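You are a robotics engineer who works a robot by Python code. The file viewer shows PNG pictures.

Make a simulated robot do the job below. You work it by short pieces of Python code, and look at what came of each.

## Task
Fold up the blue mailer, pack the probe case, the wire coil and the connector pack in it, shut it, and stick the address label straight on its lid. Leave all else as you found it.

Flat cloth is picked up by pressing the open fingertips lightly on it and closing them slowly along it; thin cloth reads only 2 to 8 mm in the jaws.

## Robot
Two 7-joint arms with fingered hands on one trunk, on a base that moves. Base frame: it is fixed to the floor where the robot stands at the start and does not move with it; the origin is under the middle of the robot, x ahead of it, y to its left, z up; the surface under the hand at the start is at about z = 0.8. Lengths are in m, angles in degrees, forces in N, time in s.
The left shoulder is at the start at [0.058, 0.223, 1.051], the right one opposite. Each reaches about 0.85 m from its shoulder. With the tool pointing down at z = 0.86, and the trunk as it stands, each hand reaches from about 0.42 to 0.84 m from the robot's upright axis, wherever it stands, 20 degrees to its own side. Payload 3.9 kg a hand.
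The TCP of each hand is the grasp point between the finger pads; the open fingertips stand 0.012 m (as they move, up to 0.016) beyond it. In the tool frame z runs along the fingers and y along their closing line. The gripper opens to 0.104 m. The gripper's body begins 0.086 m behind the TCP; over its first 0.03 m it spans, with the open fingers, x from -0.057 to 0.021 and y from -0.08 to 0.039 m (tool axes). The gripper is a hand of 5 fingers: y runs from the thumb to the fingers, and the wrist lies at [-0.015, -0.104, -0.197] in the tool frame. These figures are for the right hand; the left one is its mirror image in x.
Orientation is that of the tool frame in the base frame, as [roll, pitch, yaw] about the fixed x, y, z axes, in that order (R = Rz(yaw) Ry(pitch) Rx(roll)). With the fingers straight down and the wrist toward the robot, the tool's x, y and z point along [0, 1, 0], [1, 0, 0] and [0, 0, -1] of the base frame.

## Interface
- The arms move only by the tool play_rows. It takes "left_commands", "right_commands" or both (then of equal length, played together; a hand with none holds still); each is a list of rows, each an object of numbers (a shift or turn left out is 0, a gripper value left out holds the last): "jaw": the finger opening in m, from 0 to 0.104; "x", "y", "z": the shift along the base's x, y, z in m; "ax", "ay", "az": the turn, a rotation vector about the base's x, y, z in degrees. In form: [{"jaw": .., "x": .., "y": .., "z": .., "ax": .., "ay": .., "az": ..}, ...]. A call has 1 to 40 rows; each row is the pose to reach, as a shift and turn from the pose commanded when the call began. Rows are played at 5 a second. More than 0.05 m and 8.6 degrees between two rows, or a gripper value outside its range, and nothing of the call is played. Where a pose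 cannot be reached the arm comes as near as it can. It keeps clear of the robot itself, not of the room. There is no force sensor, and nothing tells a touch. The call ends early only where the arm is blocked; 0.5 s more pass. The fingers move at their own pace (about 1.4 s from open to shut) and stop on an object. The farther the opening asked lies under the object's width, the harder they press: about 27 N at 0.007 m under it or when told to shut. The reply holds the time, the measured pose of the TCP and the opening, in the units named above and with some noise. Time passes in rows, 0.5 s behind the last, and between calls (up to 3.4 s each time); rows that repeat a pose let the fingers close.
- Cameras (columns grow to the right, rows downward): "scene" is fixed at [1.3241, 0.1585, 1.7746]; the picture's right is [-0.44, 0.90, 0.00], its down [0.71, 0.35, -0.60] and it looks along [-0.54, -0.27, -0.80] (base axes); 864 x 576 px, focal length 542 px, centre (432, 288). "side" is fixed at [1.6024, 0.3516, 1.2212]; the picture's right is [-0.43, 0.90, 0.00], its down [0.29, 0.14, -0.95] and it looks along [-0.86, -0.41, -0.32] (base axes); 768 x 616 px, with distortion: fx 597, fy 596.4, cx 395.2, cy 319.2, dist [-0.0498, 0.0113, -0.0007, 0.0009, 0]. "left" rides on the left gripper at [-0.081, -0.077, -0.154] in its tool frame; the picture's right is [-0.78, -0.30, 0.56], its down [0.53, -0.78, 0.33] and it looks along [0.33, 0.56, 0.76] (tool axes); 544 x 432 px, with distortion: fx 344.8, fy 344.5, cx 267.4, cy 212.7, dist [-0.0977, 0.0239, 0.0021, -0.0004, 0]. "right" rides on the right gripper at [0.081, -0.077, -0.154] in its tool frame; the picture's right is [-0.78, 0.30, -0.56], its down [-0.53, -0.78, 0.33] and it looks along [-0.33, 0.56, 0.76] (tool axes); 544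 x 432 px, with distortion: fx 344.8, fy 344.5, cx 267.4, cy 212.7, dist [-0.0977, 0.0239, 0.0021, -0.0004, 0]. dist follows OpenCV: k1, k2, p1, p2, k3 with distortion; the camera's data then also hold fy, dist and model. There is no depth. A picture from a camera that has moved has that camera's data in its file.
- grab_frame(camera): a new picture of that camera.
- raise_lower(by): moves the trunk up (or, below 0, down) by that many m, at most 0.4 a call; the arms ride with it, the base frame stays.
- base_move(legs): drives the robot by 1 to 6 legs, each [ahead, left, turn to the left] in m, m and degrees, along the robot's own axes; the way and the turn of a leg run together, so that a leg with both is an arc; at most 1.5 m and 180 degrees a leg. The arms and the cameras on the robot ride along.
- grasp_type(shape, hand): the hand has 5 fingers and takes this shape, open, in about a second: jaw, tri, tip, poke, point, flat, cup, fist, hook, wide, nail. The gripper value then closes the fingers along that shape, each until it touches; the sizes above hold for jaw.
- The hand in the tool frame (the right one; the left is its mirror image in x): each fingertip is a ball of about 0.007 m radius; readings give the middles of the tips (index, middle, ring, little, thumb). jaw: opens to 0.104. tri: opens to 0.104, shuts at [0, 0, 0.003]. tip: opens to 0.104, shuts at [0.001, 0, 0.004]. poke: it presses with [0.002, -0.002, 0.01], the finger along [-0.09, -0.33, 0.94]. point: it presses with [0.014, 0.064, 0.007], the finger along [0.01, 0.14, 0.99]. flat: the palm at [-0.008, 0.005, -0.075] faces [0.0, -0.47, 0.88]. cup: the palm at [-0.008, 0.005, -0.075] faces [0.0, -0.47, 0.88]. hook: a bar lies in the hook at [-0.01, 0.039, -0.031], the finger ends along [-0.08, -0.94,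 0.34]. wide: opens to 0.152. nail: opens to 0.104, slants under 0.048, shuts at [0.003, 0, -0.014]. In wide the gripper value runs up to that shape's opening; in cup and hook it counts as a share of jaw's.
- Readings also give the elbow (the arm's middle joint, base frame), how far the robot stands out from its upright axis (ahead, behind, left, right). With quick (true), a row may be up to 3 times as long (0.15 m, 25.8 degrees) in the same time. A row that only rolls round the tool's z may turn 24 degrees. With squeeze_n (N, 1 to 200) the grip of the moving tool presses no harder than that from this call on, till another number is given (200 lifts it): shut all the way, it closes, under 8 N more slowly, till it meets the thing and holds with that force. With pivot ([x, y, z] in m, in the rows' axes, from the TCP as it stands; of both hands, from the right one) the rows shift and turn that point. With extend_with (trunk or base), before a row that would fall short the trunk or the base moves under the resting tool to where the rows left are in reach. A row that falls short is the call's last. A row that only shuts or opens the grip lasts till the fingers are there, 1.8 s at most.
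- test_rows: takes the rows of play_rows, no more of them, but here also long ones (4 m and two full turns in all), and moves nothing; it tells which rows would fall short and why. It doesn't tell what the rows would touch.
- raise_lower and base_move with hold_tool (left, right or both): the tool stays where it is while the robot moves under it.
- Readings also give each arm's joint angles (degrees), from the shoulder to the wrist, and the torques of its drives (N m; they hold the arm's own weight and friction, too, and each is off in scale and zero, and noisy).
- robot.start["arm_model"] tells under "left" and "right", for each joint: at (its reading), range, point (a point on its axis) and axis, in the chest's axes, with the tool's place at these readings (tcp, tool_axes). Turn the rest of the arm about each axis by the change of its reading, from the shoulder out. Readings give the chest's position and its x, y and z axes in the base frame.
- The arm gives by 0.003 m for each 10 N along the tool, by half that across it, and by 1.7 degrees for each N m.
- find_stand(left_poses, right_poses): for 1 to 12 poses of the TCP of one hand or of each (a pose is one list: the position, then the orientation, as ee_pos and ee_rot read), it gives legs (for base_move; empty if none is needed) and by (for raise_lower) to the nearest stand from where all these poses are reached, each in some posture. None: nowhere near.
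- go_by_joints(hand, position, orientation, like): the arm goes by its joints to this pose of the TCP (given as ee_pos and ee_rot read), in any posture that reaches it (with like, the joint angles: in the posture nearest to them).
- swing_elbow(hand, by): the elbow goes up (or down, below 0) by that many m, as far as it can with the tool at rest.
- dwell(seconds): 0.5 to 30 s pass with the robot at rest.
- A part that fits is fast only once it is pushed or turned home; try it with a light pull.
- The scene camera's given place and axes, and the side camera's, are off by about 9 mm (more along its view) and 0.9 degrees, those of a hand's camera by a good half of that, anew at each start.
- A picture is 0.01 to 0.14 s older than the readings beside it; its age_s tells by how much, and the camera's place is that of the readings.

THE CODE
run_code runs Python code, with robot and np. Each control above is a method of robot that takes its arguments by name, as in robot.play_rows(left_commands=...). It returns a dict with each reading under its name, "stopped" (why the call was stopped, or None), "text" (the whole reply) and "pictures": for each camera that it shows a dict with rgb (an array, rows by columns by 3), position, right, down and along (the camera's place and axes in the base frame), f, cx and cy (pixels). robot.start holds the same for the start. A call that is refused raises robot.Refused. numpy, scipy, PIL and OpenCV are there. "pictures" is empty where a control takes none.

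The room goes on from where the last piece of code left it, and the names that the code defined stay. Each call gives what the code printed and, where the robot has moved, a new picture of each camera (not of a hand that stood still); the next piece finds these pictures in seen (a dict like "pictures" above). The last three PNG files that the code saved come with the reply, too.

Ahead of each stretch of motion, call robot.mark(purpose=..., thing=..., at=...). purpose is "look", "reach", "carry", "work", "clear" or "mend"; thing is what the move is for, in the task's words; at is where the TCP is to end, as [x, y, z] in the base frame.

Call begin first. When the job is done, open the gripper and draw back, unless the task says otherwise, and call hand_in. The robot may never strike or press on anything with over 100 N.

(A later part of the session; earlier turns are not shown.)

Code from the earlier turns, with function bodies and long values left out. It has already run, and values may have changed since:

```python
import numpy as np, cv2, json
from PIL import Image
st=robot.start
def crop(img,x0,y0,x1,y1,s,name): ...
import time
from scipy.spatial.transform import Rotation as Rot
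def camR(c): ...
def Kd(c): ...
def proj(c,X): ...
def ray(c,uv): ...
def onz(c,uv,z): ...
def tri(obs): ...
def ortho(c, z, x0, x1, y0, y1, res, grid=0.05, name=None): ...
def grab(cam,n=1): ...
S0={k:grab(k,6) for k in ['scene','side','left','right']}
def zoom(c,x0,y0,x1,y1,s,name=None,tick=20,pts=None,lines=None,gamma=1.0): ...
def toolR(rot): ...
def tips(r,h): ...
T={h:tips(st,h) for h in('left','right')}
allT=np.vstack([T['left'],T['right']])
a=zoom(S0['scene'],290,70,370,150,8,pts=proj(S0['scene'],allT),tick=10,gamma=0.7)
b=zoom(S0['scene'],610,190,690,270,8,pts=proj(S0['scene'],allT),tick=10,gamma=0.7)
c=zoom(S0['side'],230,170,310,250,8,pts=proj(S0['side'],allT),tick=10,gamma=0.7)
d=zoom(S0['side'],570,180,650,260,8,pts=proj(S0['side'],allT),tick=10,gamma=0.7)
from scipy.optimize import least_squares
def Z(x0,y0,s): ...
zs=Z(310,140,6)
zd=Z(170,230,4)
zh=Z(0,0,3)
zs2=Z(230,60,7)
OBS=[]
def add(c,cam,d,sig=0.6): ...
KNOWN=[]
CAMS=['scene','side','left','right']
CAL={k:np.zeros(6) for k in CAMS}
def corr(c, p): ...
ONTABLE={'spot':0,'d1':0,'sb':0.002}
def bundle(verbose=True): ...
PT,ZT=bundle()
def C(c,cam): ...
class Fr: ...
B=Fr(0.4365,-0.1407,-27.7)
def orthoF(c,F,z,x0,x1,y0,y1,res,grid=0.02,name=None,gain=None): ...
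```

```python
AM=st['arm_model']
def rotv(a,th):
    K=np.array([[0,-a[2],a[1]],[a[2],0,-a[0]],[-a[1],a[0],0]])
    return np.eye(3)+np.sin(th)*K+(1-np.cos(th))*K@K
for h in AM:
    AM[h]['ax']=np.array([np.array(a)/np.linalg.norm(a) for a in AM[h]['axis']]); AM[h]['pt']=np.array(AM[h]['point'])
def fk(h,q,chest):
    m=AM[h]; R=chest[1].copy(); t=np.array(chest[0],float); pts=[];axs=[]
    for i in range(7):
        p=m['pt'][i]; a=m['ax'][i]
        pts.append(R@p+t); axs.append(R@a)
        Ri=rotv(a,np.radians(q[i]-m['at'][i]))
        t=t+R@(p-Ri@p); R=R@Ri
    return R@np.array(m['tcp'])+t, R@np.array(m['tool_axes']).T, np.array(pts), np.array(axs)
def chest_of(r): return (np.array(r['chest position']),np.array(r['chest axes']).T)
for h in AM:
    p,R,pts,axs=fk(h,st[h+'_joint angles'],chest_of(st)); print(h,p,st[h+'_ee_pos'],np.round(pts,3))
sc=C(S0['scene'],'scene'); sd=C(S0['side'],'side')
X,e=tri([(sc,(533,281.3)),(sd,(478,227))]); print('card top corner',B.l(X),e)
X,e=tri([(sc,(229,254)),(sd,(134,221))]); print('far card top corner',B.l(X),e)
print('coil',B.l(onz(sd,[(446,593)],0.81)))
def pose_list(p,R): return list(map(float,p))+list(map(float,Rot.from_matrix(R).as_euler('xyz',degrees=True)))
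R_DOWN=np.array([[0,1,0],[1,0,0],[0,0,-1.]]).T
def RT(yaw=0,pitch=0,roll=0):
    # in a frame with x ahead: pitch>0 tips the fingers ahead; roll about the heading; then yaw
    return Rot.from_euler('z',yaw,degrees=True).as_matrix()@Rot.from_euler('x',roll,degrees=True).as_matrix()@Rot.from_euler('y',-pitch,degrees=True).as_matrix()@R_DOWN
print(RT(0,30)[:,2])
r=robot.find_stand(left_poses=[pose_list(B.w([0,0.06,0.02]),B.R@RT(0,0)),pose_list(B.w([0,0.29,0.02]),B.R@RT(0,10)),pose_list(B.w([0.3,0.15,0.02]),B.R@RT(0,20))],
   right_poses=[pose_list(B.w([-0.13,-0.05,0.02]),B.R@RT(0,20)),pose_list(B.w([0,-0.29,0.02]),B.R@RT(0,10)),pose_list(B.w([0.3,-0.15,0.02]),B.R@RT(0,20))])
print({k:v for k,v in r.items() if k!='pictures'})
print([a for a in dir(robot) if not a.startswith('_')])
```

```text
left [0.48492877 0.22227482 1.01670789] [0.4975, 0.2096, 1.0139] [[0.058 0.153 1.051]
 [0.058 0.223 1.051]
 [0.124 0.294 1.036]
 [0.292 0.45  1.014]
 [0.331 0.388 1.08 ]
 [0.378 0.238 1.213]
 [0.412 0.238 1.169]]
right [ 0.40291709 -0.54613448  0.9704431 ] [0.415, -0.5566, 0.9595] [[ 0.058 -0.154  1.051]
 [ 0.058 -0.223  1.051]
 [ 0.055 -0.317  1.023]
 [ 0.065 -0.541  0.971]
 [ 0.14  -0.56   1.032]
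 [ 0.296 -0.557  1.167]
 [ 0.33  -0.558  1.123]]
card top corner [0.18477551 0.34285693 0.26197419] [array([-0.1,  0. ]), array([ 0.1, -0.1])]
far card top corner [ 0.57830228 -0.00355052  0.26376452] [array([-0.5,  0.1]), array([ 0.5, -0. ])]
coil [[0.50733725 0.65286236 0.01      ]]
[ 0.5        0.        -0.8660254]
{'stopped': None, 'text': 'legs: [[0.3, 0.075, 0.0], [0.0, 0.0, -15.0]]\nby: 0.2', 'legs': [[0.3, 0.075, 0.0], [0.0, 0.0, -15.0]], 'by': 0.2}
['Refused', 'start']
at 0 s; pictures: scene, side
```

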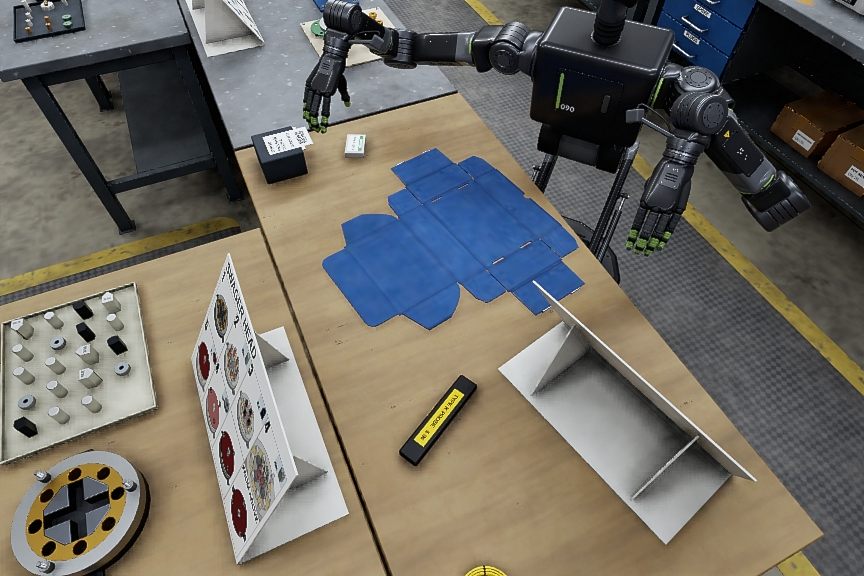

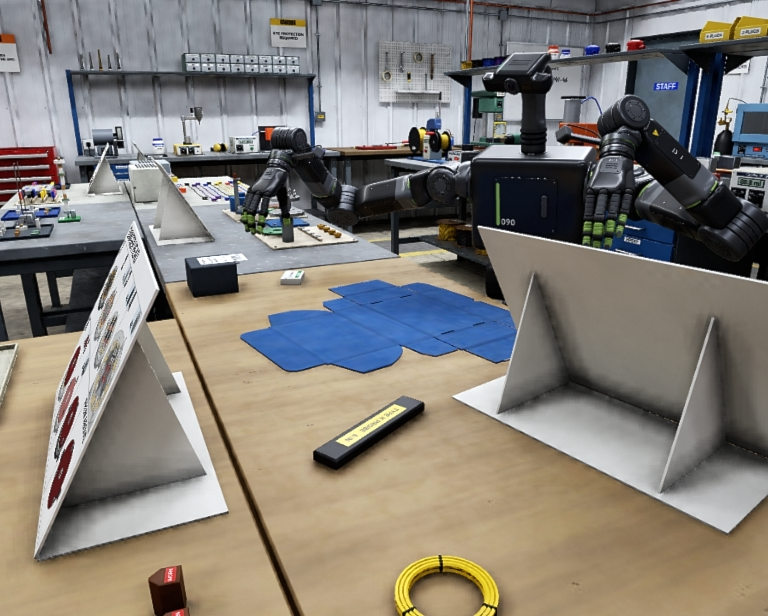

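```python
def ik(h,p,R,chest,q0,iters=60,center=0.3):
    rg=np.array(AM[h]['range']); q=np.array(q0,float); mid=rg.mean(1); half=(rg[:,1]-rg[:,0])/2
    for it in range(iters):
        pp,RR,pts,axs=fk(h,q,chest)
        e=np.r_[p-pp,0.3*Rot.from_matrix(R@RR.T).as_rotvec()]
        J=np.vstack([np.cross(axs,pp-pts).T,0.3*axs.T])
        free=np.ones(7,bool)
        for k in range(3):
            Jf=J*free
            Ji=Jf.T@np.linalg.inv(Jf@Jf.T+1e-4*np.eye(6))
            g=-((q-mid)/half)**7*center*(1 if it<iters-12 else 0)
            dq=Ji@e+(np.eye(7)-Ji@Jf)@(g*free)
            bad=((q>=rg[:,1]-1e-6)&(dq>0))|((q<=rg[:,0]+1e-6)&(dq<0))
            if not (bad&free).any(): break
            free&=~bad
        dq=dq*free
        m=np.abs(dq).max()
        if m>0.3: dq*=0.3/m
        q=np.clip(q+np.degrees(dq),rg[:,0],rg[:,1])
    pp,RR,pts,axs=fk(h,q,chest)
    err=np.linalg.norm(np.r_[p-pp,0.3*Rot.from_matrix(R@RR.T).as_rotvec()])
    return q,err,np.min(np.minimum(q-rg[:,0],rg[:,1]-q)),pts
CH0=chest_of(st)
def chest_at(x,y,hd,dz):
    Rz=Rot.from_euler('z',hd,degrees=True).as_matrix()
    return (Rz@CH0[0]+np.array([x,y,dz]),Rz@CH0[1])
SEEDS=[[30,40,0,100,60,-70,20],[60,30,-30,90,60,-60,40],[10,70,45,100,78,-90,0],[40,20,0,80,0,-30,0],[40,20,0,80,-40,30,100]]
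def best_ik(h,p,R,chest,seeds=SEEDS):
    out=[ik(h,p,R,chest,s,40) for s in seeds]
    ok=[o for o in out if o[1]<0.002]
    return max(ok,key=lambda o:o[2]) if ok else min(out,key=lambda o:o[1])
tests={'hold p0':([0,-0.04,0.01],RT(0,0)),'hold p30':([0,-0.04,0.01],RT(0,30)),'hold y45 p30':([0,-0.04,0.01],RT(45,30)),'front p25':([-0.14,-0.05,0.02],RT(0,25)),'front p0':([-0.05,-0.05,0.06],RT(0,0)),
 'side y-90 p20':([0,-0.26,0.02],RT(-90,20)),'side y90 p20':([0,-0.26,0.02],RT(90,20)),'side y90 p0':([0,-0.13,0.06],RT(90,0)),'side y-90 p0':([0,-0.13,0.06],RT(-90,0)),'side p0':([0.05,-0.26,0.02],RT(0,0)),
 'far p20':([0.36,-0.05,0.02],RT(0,20)),'wing p0':([0.26,-0.16,0.02],RT(0,0)),'wing y90 p20':([0.26,-0.16,0.02],RT(90,20)),'wing y-90 p20':([0.26,-0.16,0.02],RT(-90,20)),'lid up p60':([0.08,-0.05,0.28],RT(0,60))}
t0=time.time()
for su in(-0.46,-0.55):
  for dz in(0,0.2):
    ch=chest_at(su,0,0,dz-0.8)
    print(su,dz)
    for k,(p,R) in tests.items():
        q,e,m,pts=best_ik('right',np.array(p),R,ch,SEEDS[:4])
        print('   %-15s err %.3f margin %.0f'%(k,e,m),np.round(q),'elbow',np.round(pts[3],2))
print(time.time()-t0)
```

```text
-0.46 0
   hold p0         err 0.000 margin 21 [ 89.  28. -88. 121.  44. -94.  91.] elbow [-0.11 -0.36  0.2 ]
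   hold p30        err 0.000 margin 13 [ 16.   1. -41. 131. -35. -80.  30.] elbow [-0.35 -0.21 -0.07]
   hold y45 p30    err 0.000 margin 15 [ 24.  25. -25. 129.  36. -59.  -0.] elbow [-0.31 -0.36 -0.04]
   front p25       err 0.027 margin 0 [-10.  -8. -55. 144. -60. -78.  22.] elbow [-0.5  -0.16 -0.06]
   front p0        err 0.000 margin 12 [110.  28. -98. 132.  58. -91. 105.] elbow [-0.11 -0.36  0.3 ]
   side y-90 p20   err 0.000 margin 6 [ 122.   19. -134.  105.   89. -106.  166.] elbow [-0.11 -0.32  0.36]
   side y90 p20    err 0.000 margin 31 [ 47.  57. -29.  91. 118. -84. -70.] elbow [-0.28 -0.49  0.11]
   side y90 p0     err 0.000 margin 34 [ 73.  45. -53. 105.  98. -81. -36.] elbow [-0.18 -0.44  0.15]
   side y-90 p0    err 0.000 margin 8 [ 130.   11. -126.  100.  107.  -95.  164.] elbow [-0.12 -0.27  0.4 ]
   side p0         err 0.000 margin 25 [ 53.  54. -39. 119.  45. -86.  46.] elbow [-0.25 -0.48  0.11]
   far p20         err 0.000 margin 19 [ 85.  -4. -58.  26.  21. -42.  42.] elbow [-0.08 -0.18  0.18]
   wing p0         err 0.000 margin 43 [ 80.  20. -56.  62.  40. -72.  33.] elbow [-0.1  -0.32  0.16]
   wing y90 p20    err 0.055 margin 0 [  92.    9.  -44.    2.  101.  -92. -100.] elbow [-0.08 -0.26  0.22]
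   wing y-90 p20   err 0.056 margin 0 [  91.  -19.  -28.    2.  -28. -102.  107.] elbow [-0.1  -0.11  0.22]
   lid up p60      err 0.000 margin 15 [ 53.   1. -37. 129. -29. -83.  28.] elbow [-0.16 -0.21  0.03]
-0.46 0.2
   hold p0         err 0.000 margin 34 [ 28.  14. -50. 104.  -5. -81.  52.] elbow [-0.29 -0.29  0.15]
   hold p30        err 0.000 margin 39 [ 13.  16. -52. 104. -48. -58.  71.] elbow [-0.37 -0.3   0.13]
   hold y45 p30    err 0.000 margin 42 [ 20.  33. -47. 102.  28. -17.   2.] elbow [-0.34 -0.39  0.18]
   front p25       err 0.000 margin 23 [-25.   2. -34. 121. -61. -40.  51.] elbow [-0.58 -0.22  0.17]
   front p0        err 0.000 margin 24 [ 11.   1. -33. 120. -18. -88.  29.] elbow [-0.38 -0.22  0.12]
   side y-90 p20   err 0.000 margin 10 [  22.  -13.   -8.   84.  -69. -102.   88.] elbow [-0.31 -0.14  0.14]
   side y90 p20    err 0.000 margin 38 [ 37.  45. -35.  69. 111. -77. -96.] elbow [-0.28 -0.45  0.25]
   side y90 p0     err 0.000 margin 47 [ 50.  40. -53.  94.  83. -68. -54.] elbow [-0.22 -0.42  0.26]
   side y-90 p0    err 0.000 margin 3 [  86.   16. -108.   90.   69. -105.  169.] elbow [-0.09 -0.3   0.37]
   side p0         err 0.000 margin 41 [ 21.  33. -22. 103.  19. -67.  28.] elbow [-0.33 -0.4   0.18]
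   far p20         err 0.049 margin 0 [ 74. -12. -42.   2. -13. -16.  54.] elbow [-0.11 -0.14  0.33]
   wing p0         err 0.000 margin 34 [ 66.  11. -53.  39.  30. -47.  29.] elbow [-0.13 -0.27  0.28]
   wing y90 p20    err 0.092 margin 5 [  74.   10.  -47.    7.  107.  -77. -111.] elbow [-0.1  -0.26  0.32]
   wing y-90 p20   err 0.101 margin 0 [ 74. -18. -23.   2. -37. -91. 120.] elbow [-0.11 -0.11  0.34]
   lid up p60      err 0.000 margin 23 [ 16.   1. -34. 121. -53. -44.  44.] elbow [-0.35 -0.22  0.13]
-0.55 0
   hold p0         err 0.000 margin 25 [ 81.  24. -75. 103.  39. -90.  72.] elbow [-0.2  -0.34  0.16]
   hold p30        err 0.000 margin 28 [ 35.   9. -42. 116. -22. -79.  42.] elbow [-0.34 -0.26 -0.04]
   hold y45 p30    err 0.000 margin 33 [ 37.  23. -28. 111.  44. -54.  -6.] elbow [-0.34 -0.34 -0.01]
   front p25       err 0.000 margin 4 [ 11.  -3. -42. 140. -37. -88.  23.] elbow [-0.47 -0.19 -0.08]
   front p0        err 0.000 margin 25 [ 97.  29. -86. 115.  52. -90.  84.] elbow [-0.2  -0.36  0.24]
   side y-90 p20   err 0.000 margin 7 [ 114.   16. -129.   82.   81. -108.  149.] elbow [-0.18 -0.3   0.32]
   side y90 p20    err 0.000 margin 26 [ 66.  45. -41.  65. 115. -89. -78.] elbow [-0.28 -0.45  0.13]
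   side y90 p0     err 0.000 margin 31 [ 81.  35. -57.  80.  99. -84. -49.] elbow [-0.23 -0.4   0.17]
   side y-90 p0    err 0.000 margin 14 [ 120.    9. -122.   78.   99. -101.  149.] elbow [-0.18 -0.26  0.36]
   side p0         err 0.000 margin 37 [ 68.  47. -51.  98.  47. -78.  40.] elbow [-0.29 -0.45  0.14]
   far p20         err 0.081 margin 0 [ 90. -13. -65.   2.  28. -27.  38.] elbow [-0.18 -0.13  0.2 ]
   wing p0         err 0.019 margin 0 [ 96.  -4. -10.   2.   5. -51.   6.] elbow [-0.17 -0.2   0.25]
   wing y90 p20    err 0.134 margin 17 [ 87.  14. -42.  19.  99. -87. -90.] elbow [-0.18 -0.29  0.19]
   wing y-90 p20   err 0.128 margin 0 [ 92. -17. -51.   2.  -8. -96. 106.] elbow [-0.18 -0.11  0.22]
   lid up p60      err 0.000 margin 32 [ 64.  10. -41. 112. -21. -74.  43.] elbow [-0.22 -0.27  0.07]
-0.55 0.2
   hold p0         err 0.000 margin 39 [ 48.  16. -61.  86.   9. -73.  59.] elbow [-0.29 -0.3   0.2 ]
   hold p30        err 0.000 margin 35 [ 25.  12. -49.  90. -41. -53.  69.] elbow [-0.4  -0.28  0.14]
   hold y45 p30    err 0.000 margin 53 [ 36.  30. -54.  85.  51. -14. -13.] elbow [-0.35 -0.37  0.19]
   front p25       err 0.000 margin 30 [ 10.  20. -56. 114. -44. -67.  68.] elbow [-0.48 -0.32  0.14]
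   front p0        err 0.000 margin 31 [ 48.  23. -64. 104.  12. -84.  64.] elbow [-0.29 -0.33  0.22]
   side y-90 p20   err 0.000 margin 13 [  41.   -9.  -10.   59.  -59. -102.   97.] elbow [-0.31 -0.17  0.18]
   side y90 p20    err 0.000 margin 29 [  58.   31.  -41.   34.  108.  -86. -108.] elbow [-0.27 -0.38  0.27]
   side y90 p0     err 0.000 margin 43 [ 61.  29. -55.  69.  88. -72. -66.] elbow [-0.26 -0.37  0.28]
   side y-90 p0    err 0.000 margin 12 [  84.   10. -102.   66.   63. -103.  150.] elbow [-0.18 -0.26  0.36]
   side p0         err 0.000 margin 58 [ 45.  37. -45.  83.  29. -57.  36.] elbow [-0.33 -0.41  0.24]
   far p20         err 0.127 margin 4 [ 74. -10. -32.   6. -11. -16.  42.] elbow [-0.2  -0.16  0.33]
   wing p0         err 0.059 margin 17 [ 70.  -3.  -4.  19.  -3. -42.   7.] elbow [-0.2  -0.2   0.31]
   wing y90 p20    err 0.175 margin 0 [  78.    7.  -44.    2.  107.  -78. -112.] elbow [-0.18 -0.25  0.34]
   wing y-90 p20   err 0.165 margin 0 [ 77. -16. -47.   2. -16. -85. 116.] elbow [-0.2  -0.12  0.35]
   lid up p60      err 0.000 margin 37 [ 40.  14. -46. 105. -47. -54.  65.] elbow [-0.32 -0.29  0.18]
10.138935565948486
at 0 s; pictures: none, as the robot has not moved
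```

```python
LAST={}
def show(r,keys=('time','stopped')):
    LAST.update({k:v for k,v in r.items() if k not in('pictures','text')})
    print('t',r.get('time'),'stopped',r.get('stopped'))
    for h in('left','right'):
        if h+'_ee_pos' in r:
            print(' ',h,'B',np.round(B.l(r[h+'_ee_pos'])*1000,1),'rot',r[h+'_ee_rot'],'w',r[h+'_grip_width'],r[h+'_shape'],'q',r[h+'_joint angles'],'tq',r[h+'_joint torques'])
robot.mark(purpose='reach',thing='blue mailer',at=list(map(float,B.w([0.03,0.21,0.36]))))
r=robot.raise_lower(by=0.15); print(r['text'])
r=robot.base_move(legs=[[-0.001,0.08,-28.0]]); print(r['text']); show(r)
print(B.l([r['robot x, y, heading'][0],r['robot x, y, heading'][1],0.8]))
```

```text
time: 2.4
left_ee_pos: [0.4963, 0.2094, 1.1623]
left_ee_rot: [179.9, -0.5, 89.9]
left_grip_width: 0.1036
left_shape: jaw
left_fingertips: [[-0.0055, 0.0581, 0.0029], [0.0108, 0.0586, 0.0044], [0.0288, 0.0595, 0.0003], [0.043, 0.0569, -0.0194], [0.0005, -0.0586, 0.002]]
left_joint angles: [73.1, 39.3, -34.4, 110.6, 54.5, -112.4, 43.4]
left_joint torques: [15.2, 1.48, 6.98, 0.02, -0.38, 0.39, -0.18]
left_elbow: [0.2664, 0.4173, 1.1446]
right_ee_pos: [0.4133, -0.5595, 1.1078]
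right_ee_rot: [179.9, 0.2, 89.5]
right_grip_width: 0.1037
right_shape: jaw
right_fingertips: [[0.0054, 0.0584, 0.0026], [-0.0113, 0.0593, 0.0049], [-0.0283, 0.059, 0.0006], [-0.043, 0.0574, -0.0192], [0.001, -0.0592, 0.0019]]
right_joint angles: [15.3, 73.2, 23.5, 97.4, 73.6, -91.1, 0.4]
right_joint torques: [6.66, 19.43, 6.43, 2.42, 0.12, 0.96, 0.04]
right_elbow: [0.0543, -0.5402, 1.1318]
trunk travel left (down, up): [-0.325, 0.066]
robot x, y, heading: [0.0023, 0.0004, 0.3]
stands out: [0.573, 0.346, 0.487, 0.628]
chest position: [-0.0109, -0.016, 1.2115]
chest axes: [[0.9996, 0.0004, -0.0297], [0.0, 0.9999, 0.0124], [0.0297, -0.0124, 0.9995]]
time: 4.8
left_ee_pos: [0.5556, 0.0308, 1.1643]
left_ee_rot: [-180.0, -0.6, 62.2]
left_grip_width: 0.1036
left_shape: jaw
left_fingertips: [[-0.0055, 0.0581, 0.0029], [0.0108, 0.0586, 0.0044], [0.0288, 0.0595, 0.0003], [0.043, 0.0569, -0.0194], [0.0005, -0.0586, 0.002]]
left_joint angles: [73.5, 38.9, -34.5, 111.5, 54.6, -113.3, 44.3]
left_joint torques: [15.31, 1.59, 6.59, -0.28, -0.52, 0.49, -0.23]
left_elbow: [0.4538, 0.3239, 1.1455]
right_ee_pos: [0.1239, -0.6095, 1.1095]
right_ee_rot: [-180.0, 0.3, 61.8]
right_grip_width: 0.1037
right_shape: jaw
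right_fingertips: [[0.0054, 0.0584, 0.0026], [-0.0113, 0.0593, 0.0049], [-0.0283, 0.059, 0.0006], [-0.043, 0.0574, -0.0192], [0.001, -0.0592, 0.0019]]
right_joint angles: [14.1, 72.6, 25.7, 97.2, 73.6, -91.8, -0.7]
right_joint torques: [6.55, 19.7, 6.03, 1.91, 0.13, 1.13, 0.05]
right_elbow: [-0.1875, -0.4207, 1.1263]
trunk travel left (down, up): [-0.324, 0.067]
robot x, y, heading: [0.0208, 0.0805, -27.5]
stands out: [0.573, 0.343, 0.489, 0.626]
chest position: [0.0078, 0.0718, 1.2116]
chest axes: [[0.8837, -0.4669, -0.0334], [0.4674, 0.884, 0.0093], [0.0251, -0.0238, 0.9994]]
t 4.8 stopped None
  left B [ 25.7 207.2 364.3] rot [-180.0, -0.6, 62.2] w 0.1036 jaw q [73.5, 38.9, -34.5, 111.5, 54.6, -113.3, 44.3] tq [15.31, 1.59, 6.59, -0.28, -0.52, 0.49, -0.23]
  right B [ -58.9 -560.4  309.5] rot [-180.0, 0.3, 61.8] w 0.1037 jaw q [14.1, 72.6, 25.7, 97.2, 73.6, -91.8, -0.7] tq [6.55, 19.7, 6.03, 1.91, 0.13, 1.13, 0.05]
[-0.47088119  0.00261423  0.        ]
at 5 s; pictures: scene, right, left, side
```

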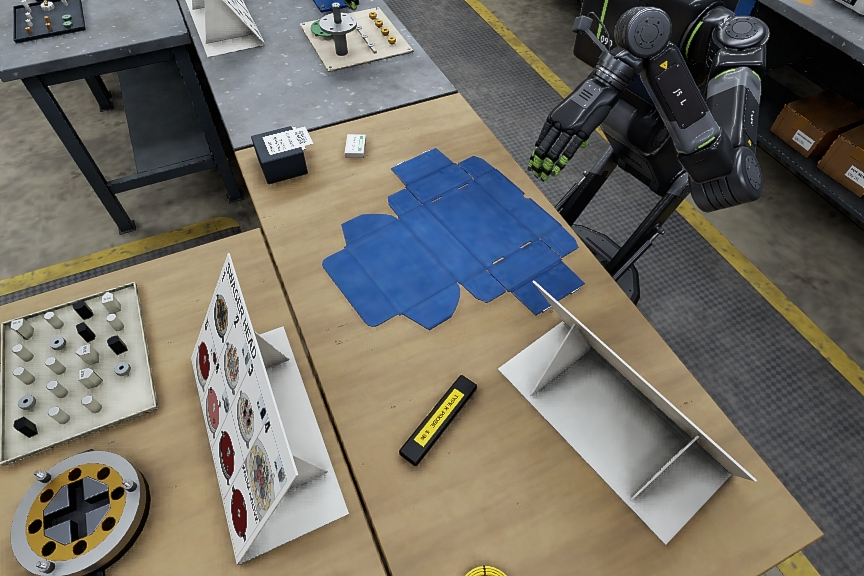

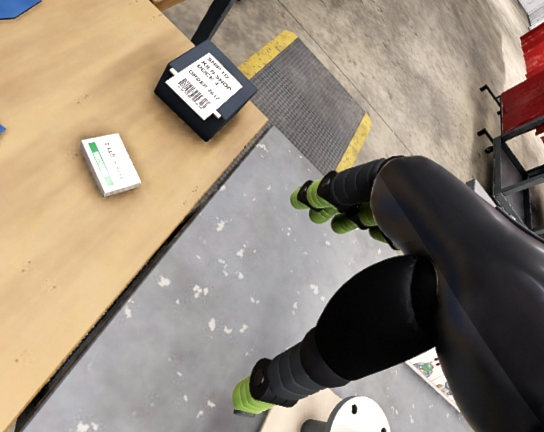

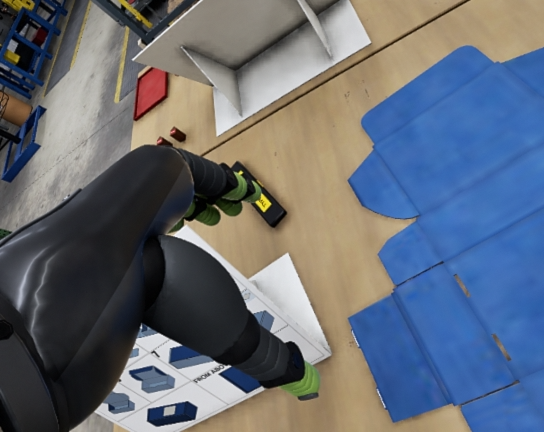

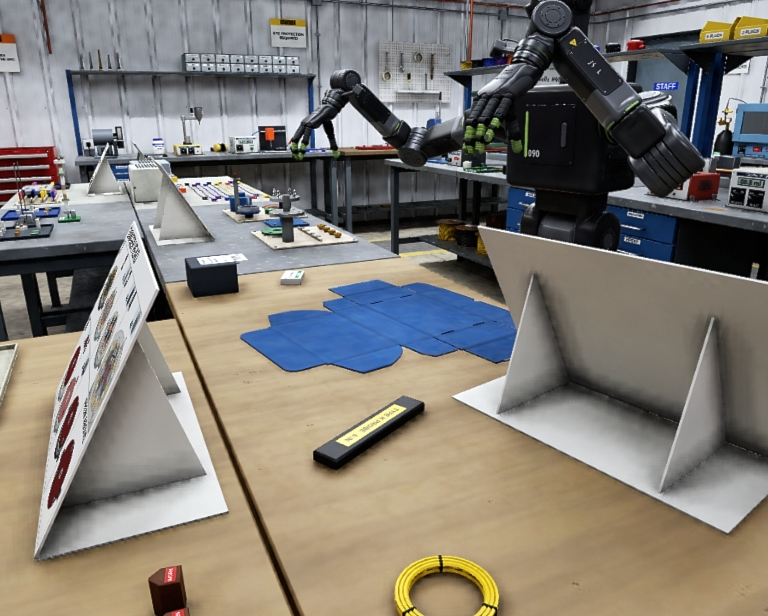

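```python
def H(R=np.eye(3),t=(0,0,0)):
    M=np.eye(4); M[:3,:3]=R; M[:3,3]=t; return M
def hinge(p,a,deg):
    R=rotv(np.array(a,float),np.radians(deg)); p=np.array(p,float)
    return H(R,p-R@p)
ZM=0.001
ANG=dict(front=0,back=0,lid=0,tuck=0,efL=0,efR=0,ebL=0,ebR=0,sL=0,sR=0,rL=0,rR=0,wL=0,wR=0)
def panels(A=None,**kw):
    A=dict(ANG if A is None else A); A.update(kw); out={}
    def put(n,M,pts):
        p=np.c_[np.array(pts,float)/1000,np.full(len(pts),ZM),np.ones(len(pts))]
        out[n]=(p@M.T)[:,:3]
    I=np.eye(4)
    put('base',I,[(-81,-131.5),(81,-131.5),(81,131.5),(-81,131.5)])
    Mf=hinge((-.081,0,ZM),(0,1,0),A['front']); put('front',Mf,[(-81,-128),(-81,128),(-158,128),(-158,-128)])
    Mb=hinge((.081,0,ZM),(0,-1,0),A['back']); put('back',Mb,[(81,-128),(81,128),(159,128),(159,-128)])
    Ml=Mb@hinge((.159,0,ZM),(0,-1,0),A['lid']); put('lid',Ml,[(159,-120),(159,120),(318,120),(318,-120)])
    Mt=Ml@hinge((.318,0,ZM),(0,-1,0),A['tuck']); put('tuck',Mt,[(318,-115),(318,115),(375,115),(386,110),(390,100),(390,-100),(386,-110),(375,-115)])
    for s,n in((1,'L'),(-1,'R')):
        ear=[(84,128),(84,204),(141,204),(153,180),(156,128)]
        put('ef'+n,Mf@hinge((0,s*.128,ZM),(s,0,0),A['ef'+n]),[(-a,s*b) for a,b in ear])
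        put('eb'+n,Mb@hinge((0,s*.128,ZM),(s,0,0),A['eb'+n]),[(a,s*b) for a,b in ear])
        Ms=hinge((0,s*.1315,ZM),(s,0,0),A['s'+n]); put('s'+n,Ms,[(-82,s*131.5),(82,s*131.5),(82,s*209),(-82,s*209)])
        Mr=Ms@hinge((0,s*.209,ZM),(s,0,0),A['r'+n]/2); put('rim'+n,Mr,[(-79,s*209),(79,s*209),(79,s*215),(-79,s*215)])
        Mi=Mr@hinge((0,s*.215,ZM),(s,0,0),A['r'+n]/2); put('i'+n,Mi,[(-78,s*215),(78,s*215),(75,s*291),(-75,s*291)])
        put('w'+n,Ml@hinge((0,s*.120,ZM),(s,0,0),A['w'+n]),[(a,s*b) for a,b in[(161,120),(166,138),(177,153),(200,172),(228,188),(287,188),(312,120)]])
    return out
def outline(F=None,A=None,only=None,**kw):
    F=F or B; L=[]
    for n,p in panels(A,**kw).items():
        if only and n not in only: continue
        p=np.vstack([p,p[:1]]); q=np.vstack([np.linspace(a,b,6) for a,b in zip(p[:-1],p[1:])])
        L.append(F.w(q))
    return L
def over(c,cam,box=None,s=2,name=None,F=None,A=None,only=None,pts=None,gamma=1,**kw):
    cc=C(c,cam); h,w=c['rgb'].shape[:2]; box=box or (0,0,w,h)
    L=[]
    for l in outline(F,A,only,**kw):
        uv=proj(cc,l); d=(l-cc['position'])@camR(cc).T
        uv[np.hypot(d[:,0],d[:,1])>1.5*d[:,2]]=-1e4
        L.append(uv)
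    return zoom(c,*box,s,name,lines=L,pts=None if pts is None else proj(cc,pts),gamma=gamma,tick=20)
S1={k:grab(k,4) for k in CAMS}; R1=dict(LAST)
over(S1['left'],'left',(272,0,544,432),3,'a.png');
allT=np.vstack([tips(LAST,'left'),tips(LAST,'right')])
a=zoom(S1['side'],280,55,390,175,7,pts=proj(C(S1['side'],'side'),allT),gamma=0.6)
b=zoom(S1['side'],455,55,565,175,7,pts=proj(C(S1['side'],'side'),allT),gamma=0.6)
Image.fromarray(np.hstack([a,b])).save('b.png')
zoom(S1['scene'],510,0,690,190,6,'c.png',pts=proj(C(S1['scene'],'scene'),allT),gamma=0.6);
```

```text
at 5 s; pictures: a.png, b.png, c.png
```

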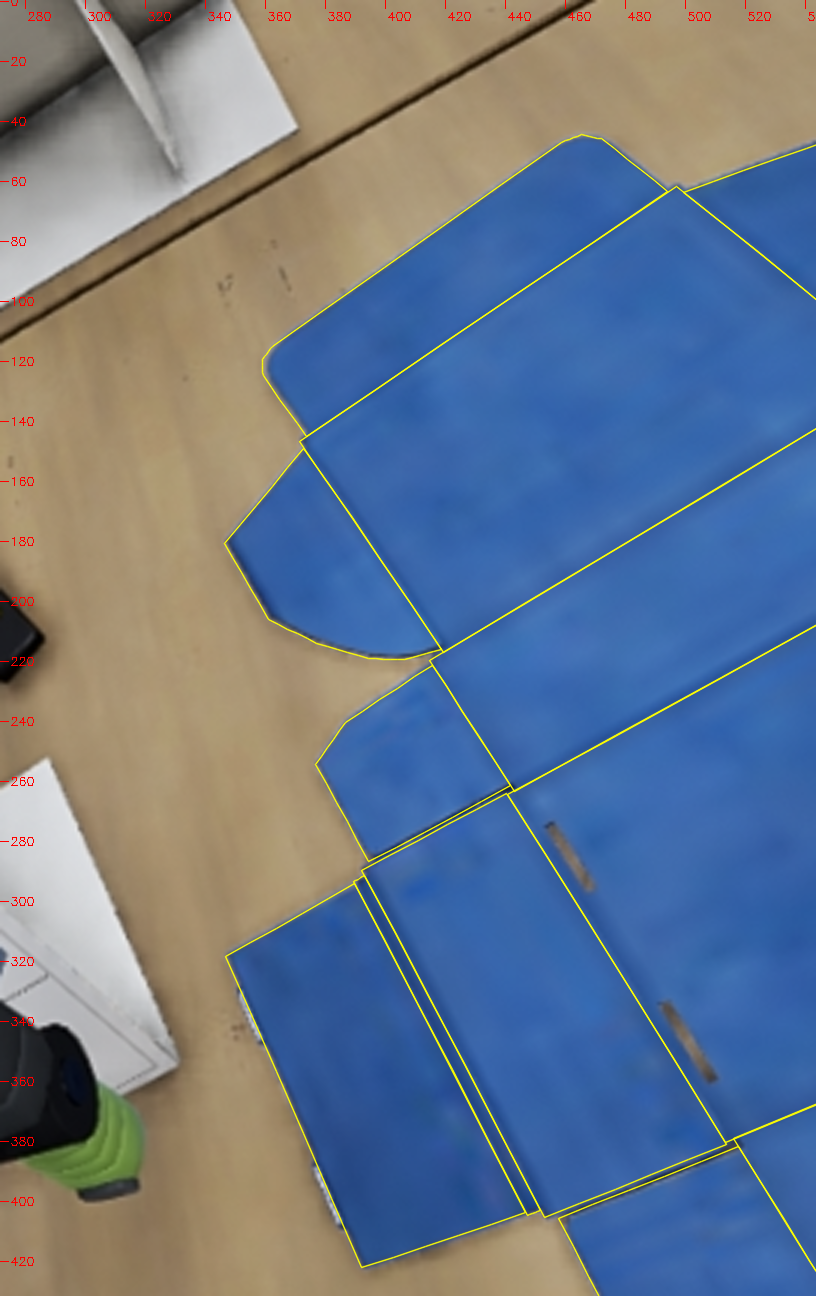

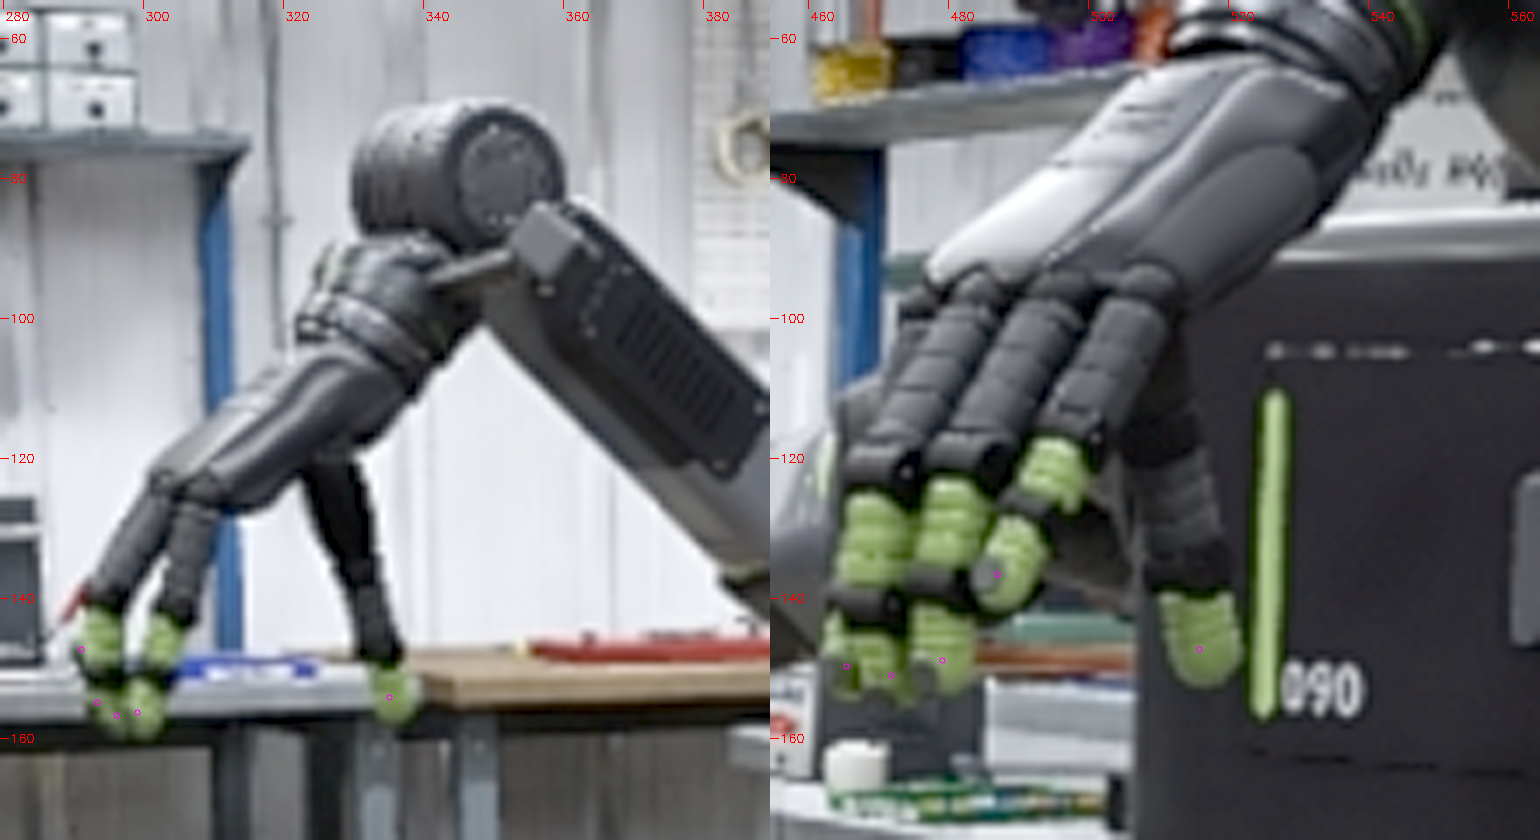

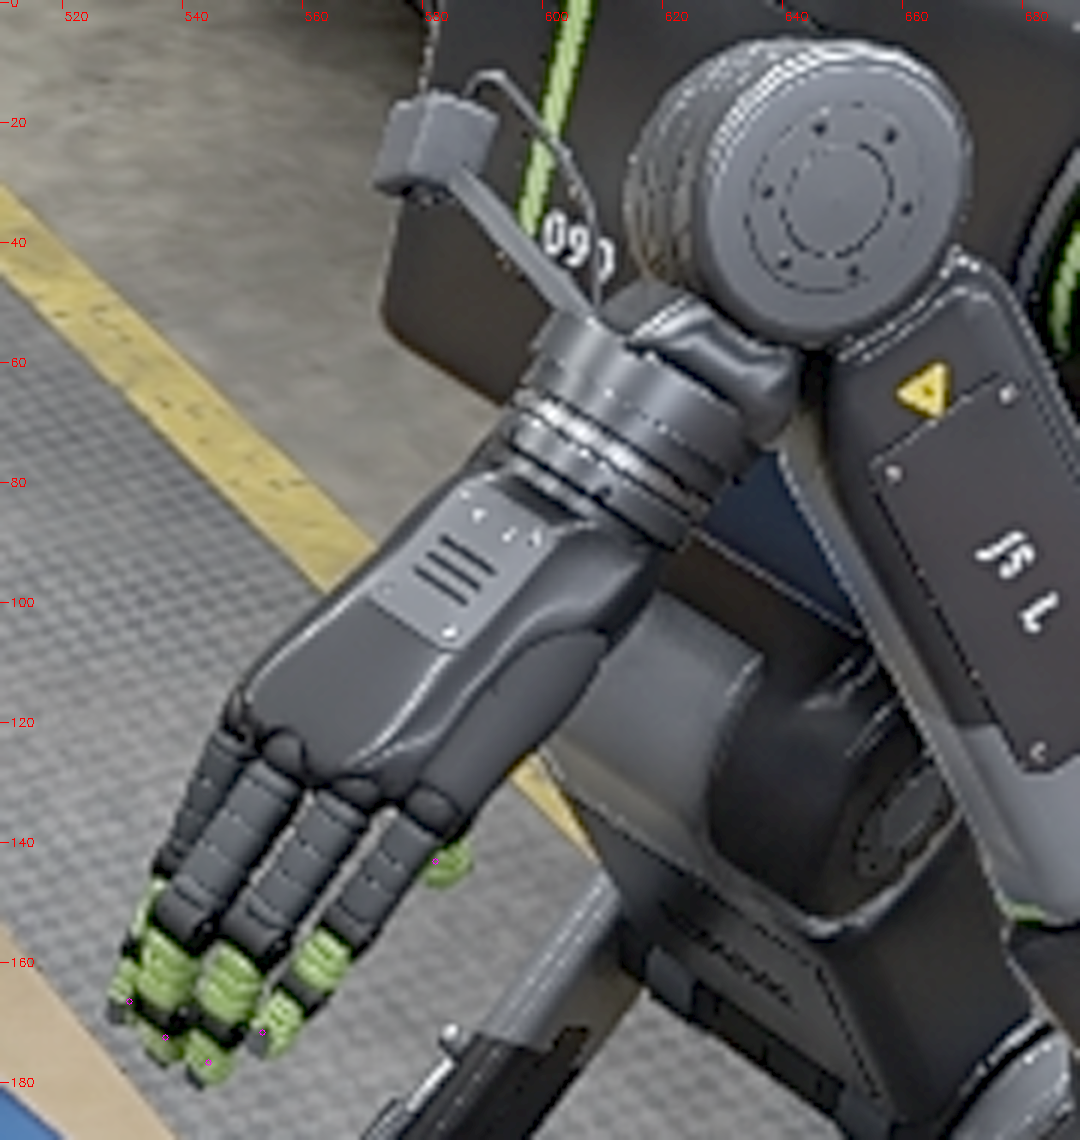

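```python
from scipy.spatial.transform import Slerp
CMD={}; JAW={'left':0.104,'right':0.104}
def sync(h=None,r=None):
    r=r or LAST
    for k in ([h] if h else ['left','right']):
        CMD[k]=(np.array(r[k+'_ee_pos'],float),toolR(r[k+'_ee_rot']))
sync()
def W(p,R,F=None):
    F=F or B
    return (F.w(p),F.R@R)
def angle(Ra,Rb): return np.degrees(np.linalg.norm(Rot.from_matrix(Rb@Ra.T).as_rotvec()))
def seg(a,b,n,j0=None,j1=None,ease=False):
    out=[]; rv=Rot.from_matrix(b[1]@a[1].T).as_rotvec()
    for i in range(1,n+1):
        t=i/n
        if ease: t=0.5*t+0.5*(3*t*t-2*t**3)
        j=None if j1 is None else (j1 if j0 is None else j0+(j1-j0)*i/n)
        out.append((a[0]+(b[0]-a[0])*t,Rot.from_rotvec(rv*t).as_matrix()@a[1],j))
    return out
def path(h,wps,start=None):
    # wps: (pose, jaw or None, step in m [, turn step])
    cur=start or CMD[h]; out=[]
    for w in wps:
        pose,j,stp=w[:3]; rs=w[3] if len(w)>3 else 7.5
        n=max(1,int(np.ceil(max(np.linalg.norm(pose[0]-cur[0])/stp,angle(cur[1],pose[1])/rs)-1e-6)))
        out+=seg(cur,pose,n,None,j); cur=pose
    return out
def rows_of(h,P):
    p0,R0=CMD[h]; rows=[]
    for p,R,j in P:
        d=p-p0; a=np.degrees(Rot.from_matrix(R@R0.T).as_rotvec())
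        row=dict(x=float(d[0]),y=float(d[1]),z=float(d[2]),ax=float(a[0]),ay=float(a[1]),az=float(a[2]))
        if j is not None: row['jaw']=float(j)
        rows.append(row)
    return rows
def pad(L,Rr):
    if L and Rr:
        n=max(len(L),len(Rr)); L=L+[L[-1]]*(n-len(L)); Rr=Rr+[Rr[-1]]*(n-len(Rr))
    return L,Rr
def test(L=None,R=None):
    L,R=pad(L,R); kw={}
    n=len(L or R); idx=list(range(n)) if n<=40 else sorted(set(np.linspace(0,n-1,40).round().astype(int)))
    if L: kw['left_commands']=rows_of('left',[L[i] for i in idx])
    if R: kw['right_commands']=rows_of('right',[R[i] for i in idx])
    r=robot.test_rows(**kw); print('test',n,'rows:',r['text']); return r
def play(L=None,R=None,**extra):
    L,R=pad(L,R); n=len(L or R)
    for i in range(0,n,40):
        kw=dict(extra)
        if L: kw['left_commands']=rows_of('left',L[i:i+40])
        if R: kw['right_commands']=rows_of('right',R[i:i+40])
        r=robot.play_rows(**kw); show(r)
        for h,Pp in(('left',L),('right',R)):
            if Pp:
                e=Pp[i:i+40][-1]; CMD[h]=(e[0].copy(),e[1].copy())
                for q in Pp[i:i+40]:
                    if q[2] is not None: JAW[h]=q[2]
                print('   ',h,'off cmd (B, mm)',np.round((np.array(r[h+'_ee_pos'])-e[0])@B.R*1000,1),'deg',round(angle(e[1],toolR(r[h+'_ee_rot'])),1))
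        if r['stopped']:
            print(r['text']); return r
    return r
def mark(purpose,thing,P):
    p=P[-1][0] if isinstance(P,list) else P[0]
    robot.mark(purpose=purpose,thing=thing,at=[float(round(x,4)) for x in p])
Lp=path('left',[(W([0.035,0.075,0.08],RT(-55,0)),0.05,0.045)])
Rp=path('right',[(W([-0.135,-0.06,0.075],RT(0,20)),0.04,0.045)])
test(Lp,Rp);
```

```text
test 13 rows: right hand would fall short: row 8, 9, 10, 11, 12, 13 (row 8: joint 4 at its end (1 is at the shoulder); short by 0.036 m and 1.0 degrees; another posture of the arm reaches the last pose; with extend_with the robot looks for a place from which the rows are in reach)
left fingertips at the last pose, as now bent (base frame): [[0.502, -0.146, 0.876], [0.519, -0.145, 0.875], [0.536, -0.144, 0.879], [0.551, -0.139, 0.898], [0.493, -0.029, 0.877]]
right fingertips at the last pose, as now bent (base frame): [[0.339, -0.149, 0.892], [0.333, -0.164, 0.891], [0.323, -0.179, 0.895], [0.309, -0.188, 0.912], [0.239, -0.103, 0.852]]
at 5 s; pictures: scene, side
```

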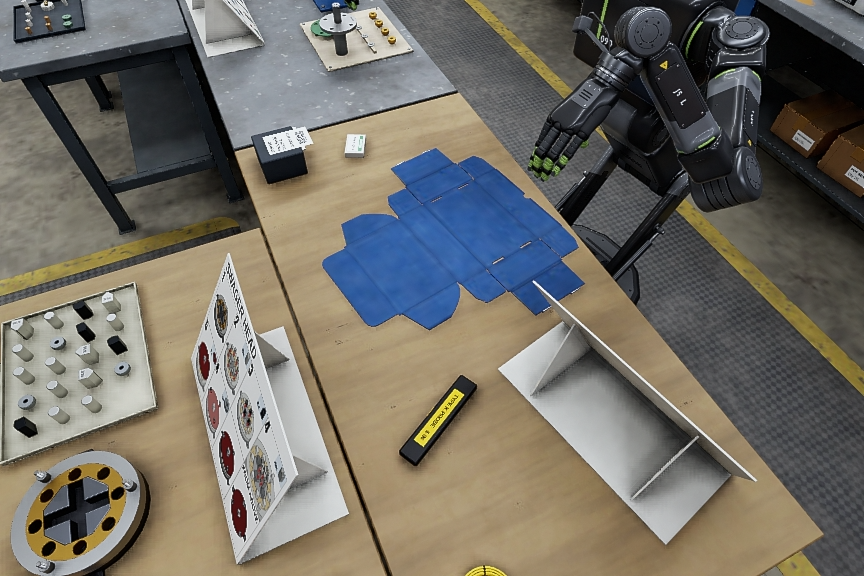

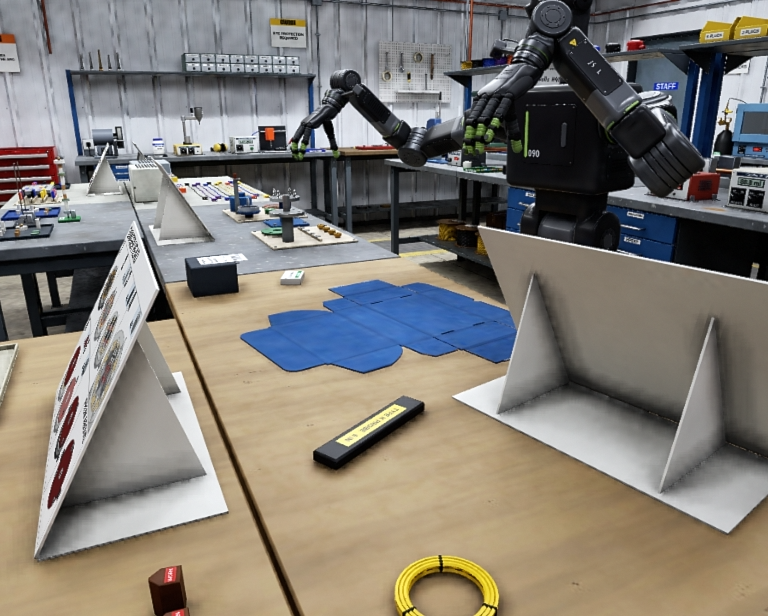

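```python
Rp=path('right',[(W([-0.05,-0.30,0.14],RT(0,8)),0.04,0.045),(W([-0.135,-0.06,0.05],RT(0,20)),0.04,0.045)])
test(Lp,Rp);
Rq=Rp+path('right',[(W([-0.14,-0.06,0.01],RT(0,20)),0.04,0.045),(W([-0.11,-0.06,0.055],RT(0,20)),0.04,0.045),(W([-0.06,-0.06,0.075],RT(0,20)),0.04,0.045),(W([-0.02,-0.06,0.06],RT(0,20)),0.04,0.045)],start=Rp[-1][:2])
Lq=Lp+path('left',[(W([0.035,0.075,0.012],RT(-55,0)),0.05,0.045)],start=Lp[-1][:2])
test(Lq,Rq);
```

```text
test 14 rows: every row is in reach
left fingertips at the last pose, as now bent (base frame): [[0.502, -0.146, 0.876], [0.519, -0.145, 0.875], [0.536, -0.144, 0.879], [0.551, -0.139, 0.898], [0.493, -0.029, 0.877]]
right fingertips at the last pose, as now bent (base frame): [[0.339, -0.149, 0.867], [0.333, -0.164, 0.866], [0.323, -0.179, 0.87], [0.309, -0.188, 0.887], [0.239, -0.103, 0.827]]
test 20 rows: every row is in reach
left fingertips at the last pose, as now bent (base frame): [[0.502, -0.146, 0.808], [0.519, -0.145, 0.807], [0.536, -0.144, 0.811], [0.551, -0.139, 0.83], [0.493, -0.029, 0.809]]
right fingertips at the last pose, as now bent (base frame): [[0.441, -0.202, 0.877], [0.434, -0.218, 0.876], [0.425, -0.232, 0.88], [0.411, -0.241, 0.897], [0.341, -0.156, 0.837]]
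at 5 s; pictures: scene, side
```

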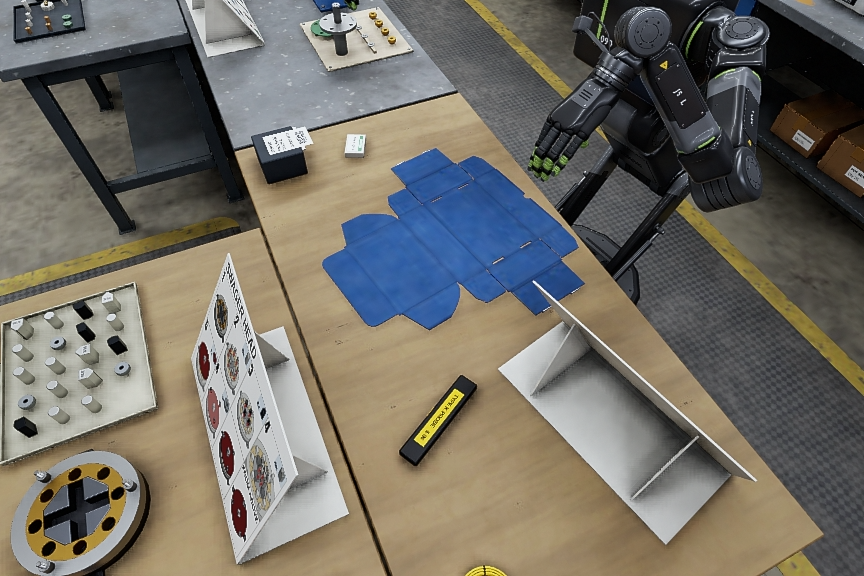

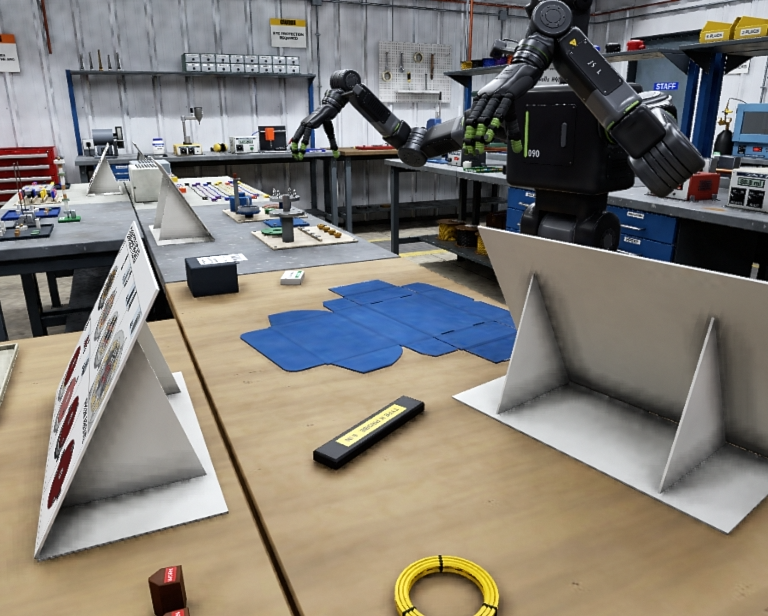

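```python
Lp=path('left',[(W([0.035,0.075,0.04],RT(-55,0)),0.05,0.03)])
Rp=path('right',[(W([-0.05,-0.30,0.14],RT(0,8)),0.04,0.045),(W([-0.14,-0.06,0.045],RT(0,20)),0.04,0.045)])
mark('reach','blue mailer front wall',Rp)
r=robot.grasp_type(shape='nail',hand='right'); show(r); print(r['right_fingertips'])
r=play(Lp,Rp); print(r['right_fingertips'],r['left_fingertips'])
S2={k:grab(k,4) for k in CAMS}; R2=dict(LAST)
allT=np.vstack([tips(LAST,'left'),tips(LAST,'right')])
def around(c,cam,X,half,s,name=None,pts=None,gamma=0.7,**kw):
    cc=C(c,cam); uv=proj(cc,X); h,w=c['rgb'].shape[:2]
    x0=int(np.clip(uv[0]-half,0,max(0,w-2*half))); y0=int(np.clip(uv[1]-half,0,max(0,h-2*half)))
    return zoom(c,x0,y0,min(w,x0+2*half),min(h,y0+2*half),s,name,pts=None if pts is None else proj(cc,pts),gamma=gamma,**kw)
X=np.array(LAST['right_ee_pos'])+[0,0,0.03]
Image.fromarray(np.hstack([around(S2['scene'],'scene',X,50,8,pts=allT),around(S2['side'],'side',X,50,8,pts=allT)])).save('a.png')
zoom(S2['right'],150,150,430,400,5,'b.png',pts=proj(C(S2['right'],'right'),allT),gamma=0.7);
```

```text
t 5.8 stopped None
  left B [ 25.3 207.4 364.1] rot [-180.0, -0.7, 62.1] w 0.1036 jaw q [73.8, 38.8, -34.6, 111.5, 54.6, -113.7, 44.3] tq [14.29, 2.07, 6.81, -0.09, -0.49, 0.47, -0.23]
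  right B [ -58.9 -559.8  310. ] rot [-180.0, 0.3, 61.8] w 0.0978 nail q [15.2, 72.2, 25.4, 97.3, 73.2, -92.6, -0.7] tq [6.16, 18.47, 5.79, 2.15, 0.05, 1.1, 0.07]
[[-0.0002, 0.0584, 0.0021], [-0.0088, -0.0025, -0.0466], [-0.0244, -0.0071, -0.0522], [-0.036, -0.0089, -0.0559], [0.001, -0.0592, 0.0019]]
t 9.9 stopped None
  left B [32.9 75.6 37.7] rot [180.0, 0.0, 7.2] w 0.0496 jaw q [46.3, 33.3, -56.2, 93.4, 59.5, -58.8, -9.5] tq [14.14, 2.63, 7.78, 3.5, 0.08, 0.67, -0.17]
  right B [-143.6  -59.9   45.3] rot [159.8, -0.1, 62.1] w 0.0407 nail q [-9.6, 14.1, -49.1, 131.5, -42.4, -74.2, 47.3] tq [1.47, -1.54, 1.06, 7.44, -0.62, 0.96, 0.09]
    left off cmd (B, mm) [-2.1  0.6 -2.3] deg 0.1
    right off cmd (B, mm) [-3.6  0.1  0.3] deg 0.3
[[0.0012, 0.0269, -0.0144], [-0.0096, -0.0046, -0.0469], [-0.0242, -0.0073, -0.0554], [-0.0359, -0.0081, -0.0625], [0.0022, -0.0279, -0.0145]] [[-0.0061, 0.0317, 0.0039], [0.0112, 0.0321, 0.0035], [0.0267, 0.033, -0.0001], [0.0432, 0.0348, -0.0122], [0.0002, -0.0334, 0.0029]]
at 10 s; pictures: scene, right, left, side, a.png, b.png
```

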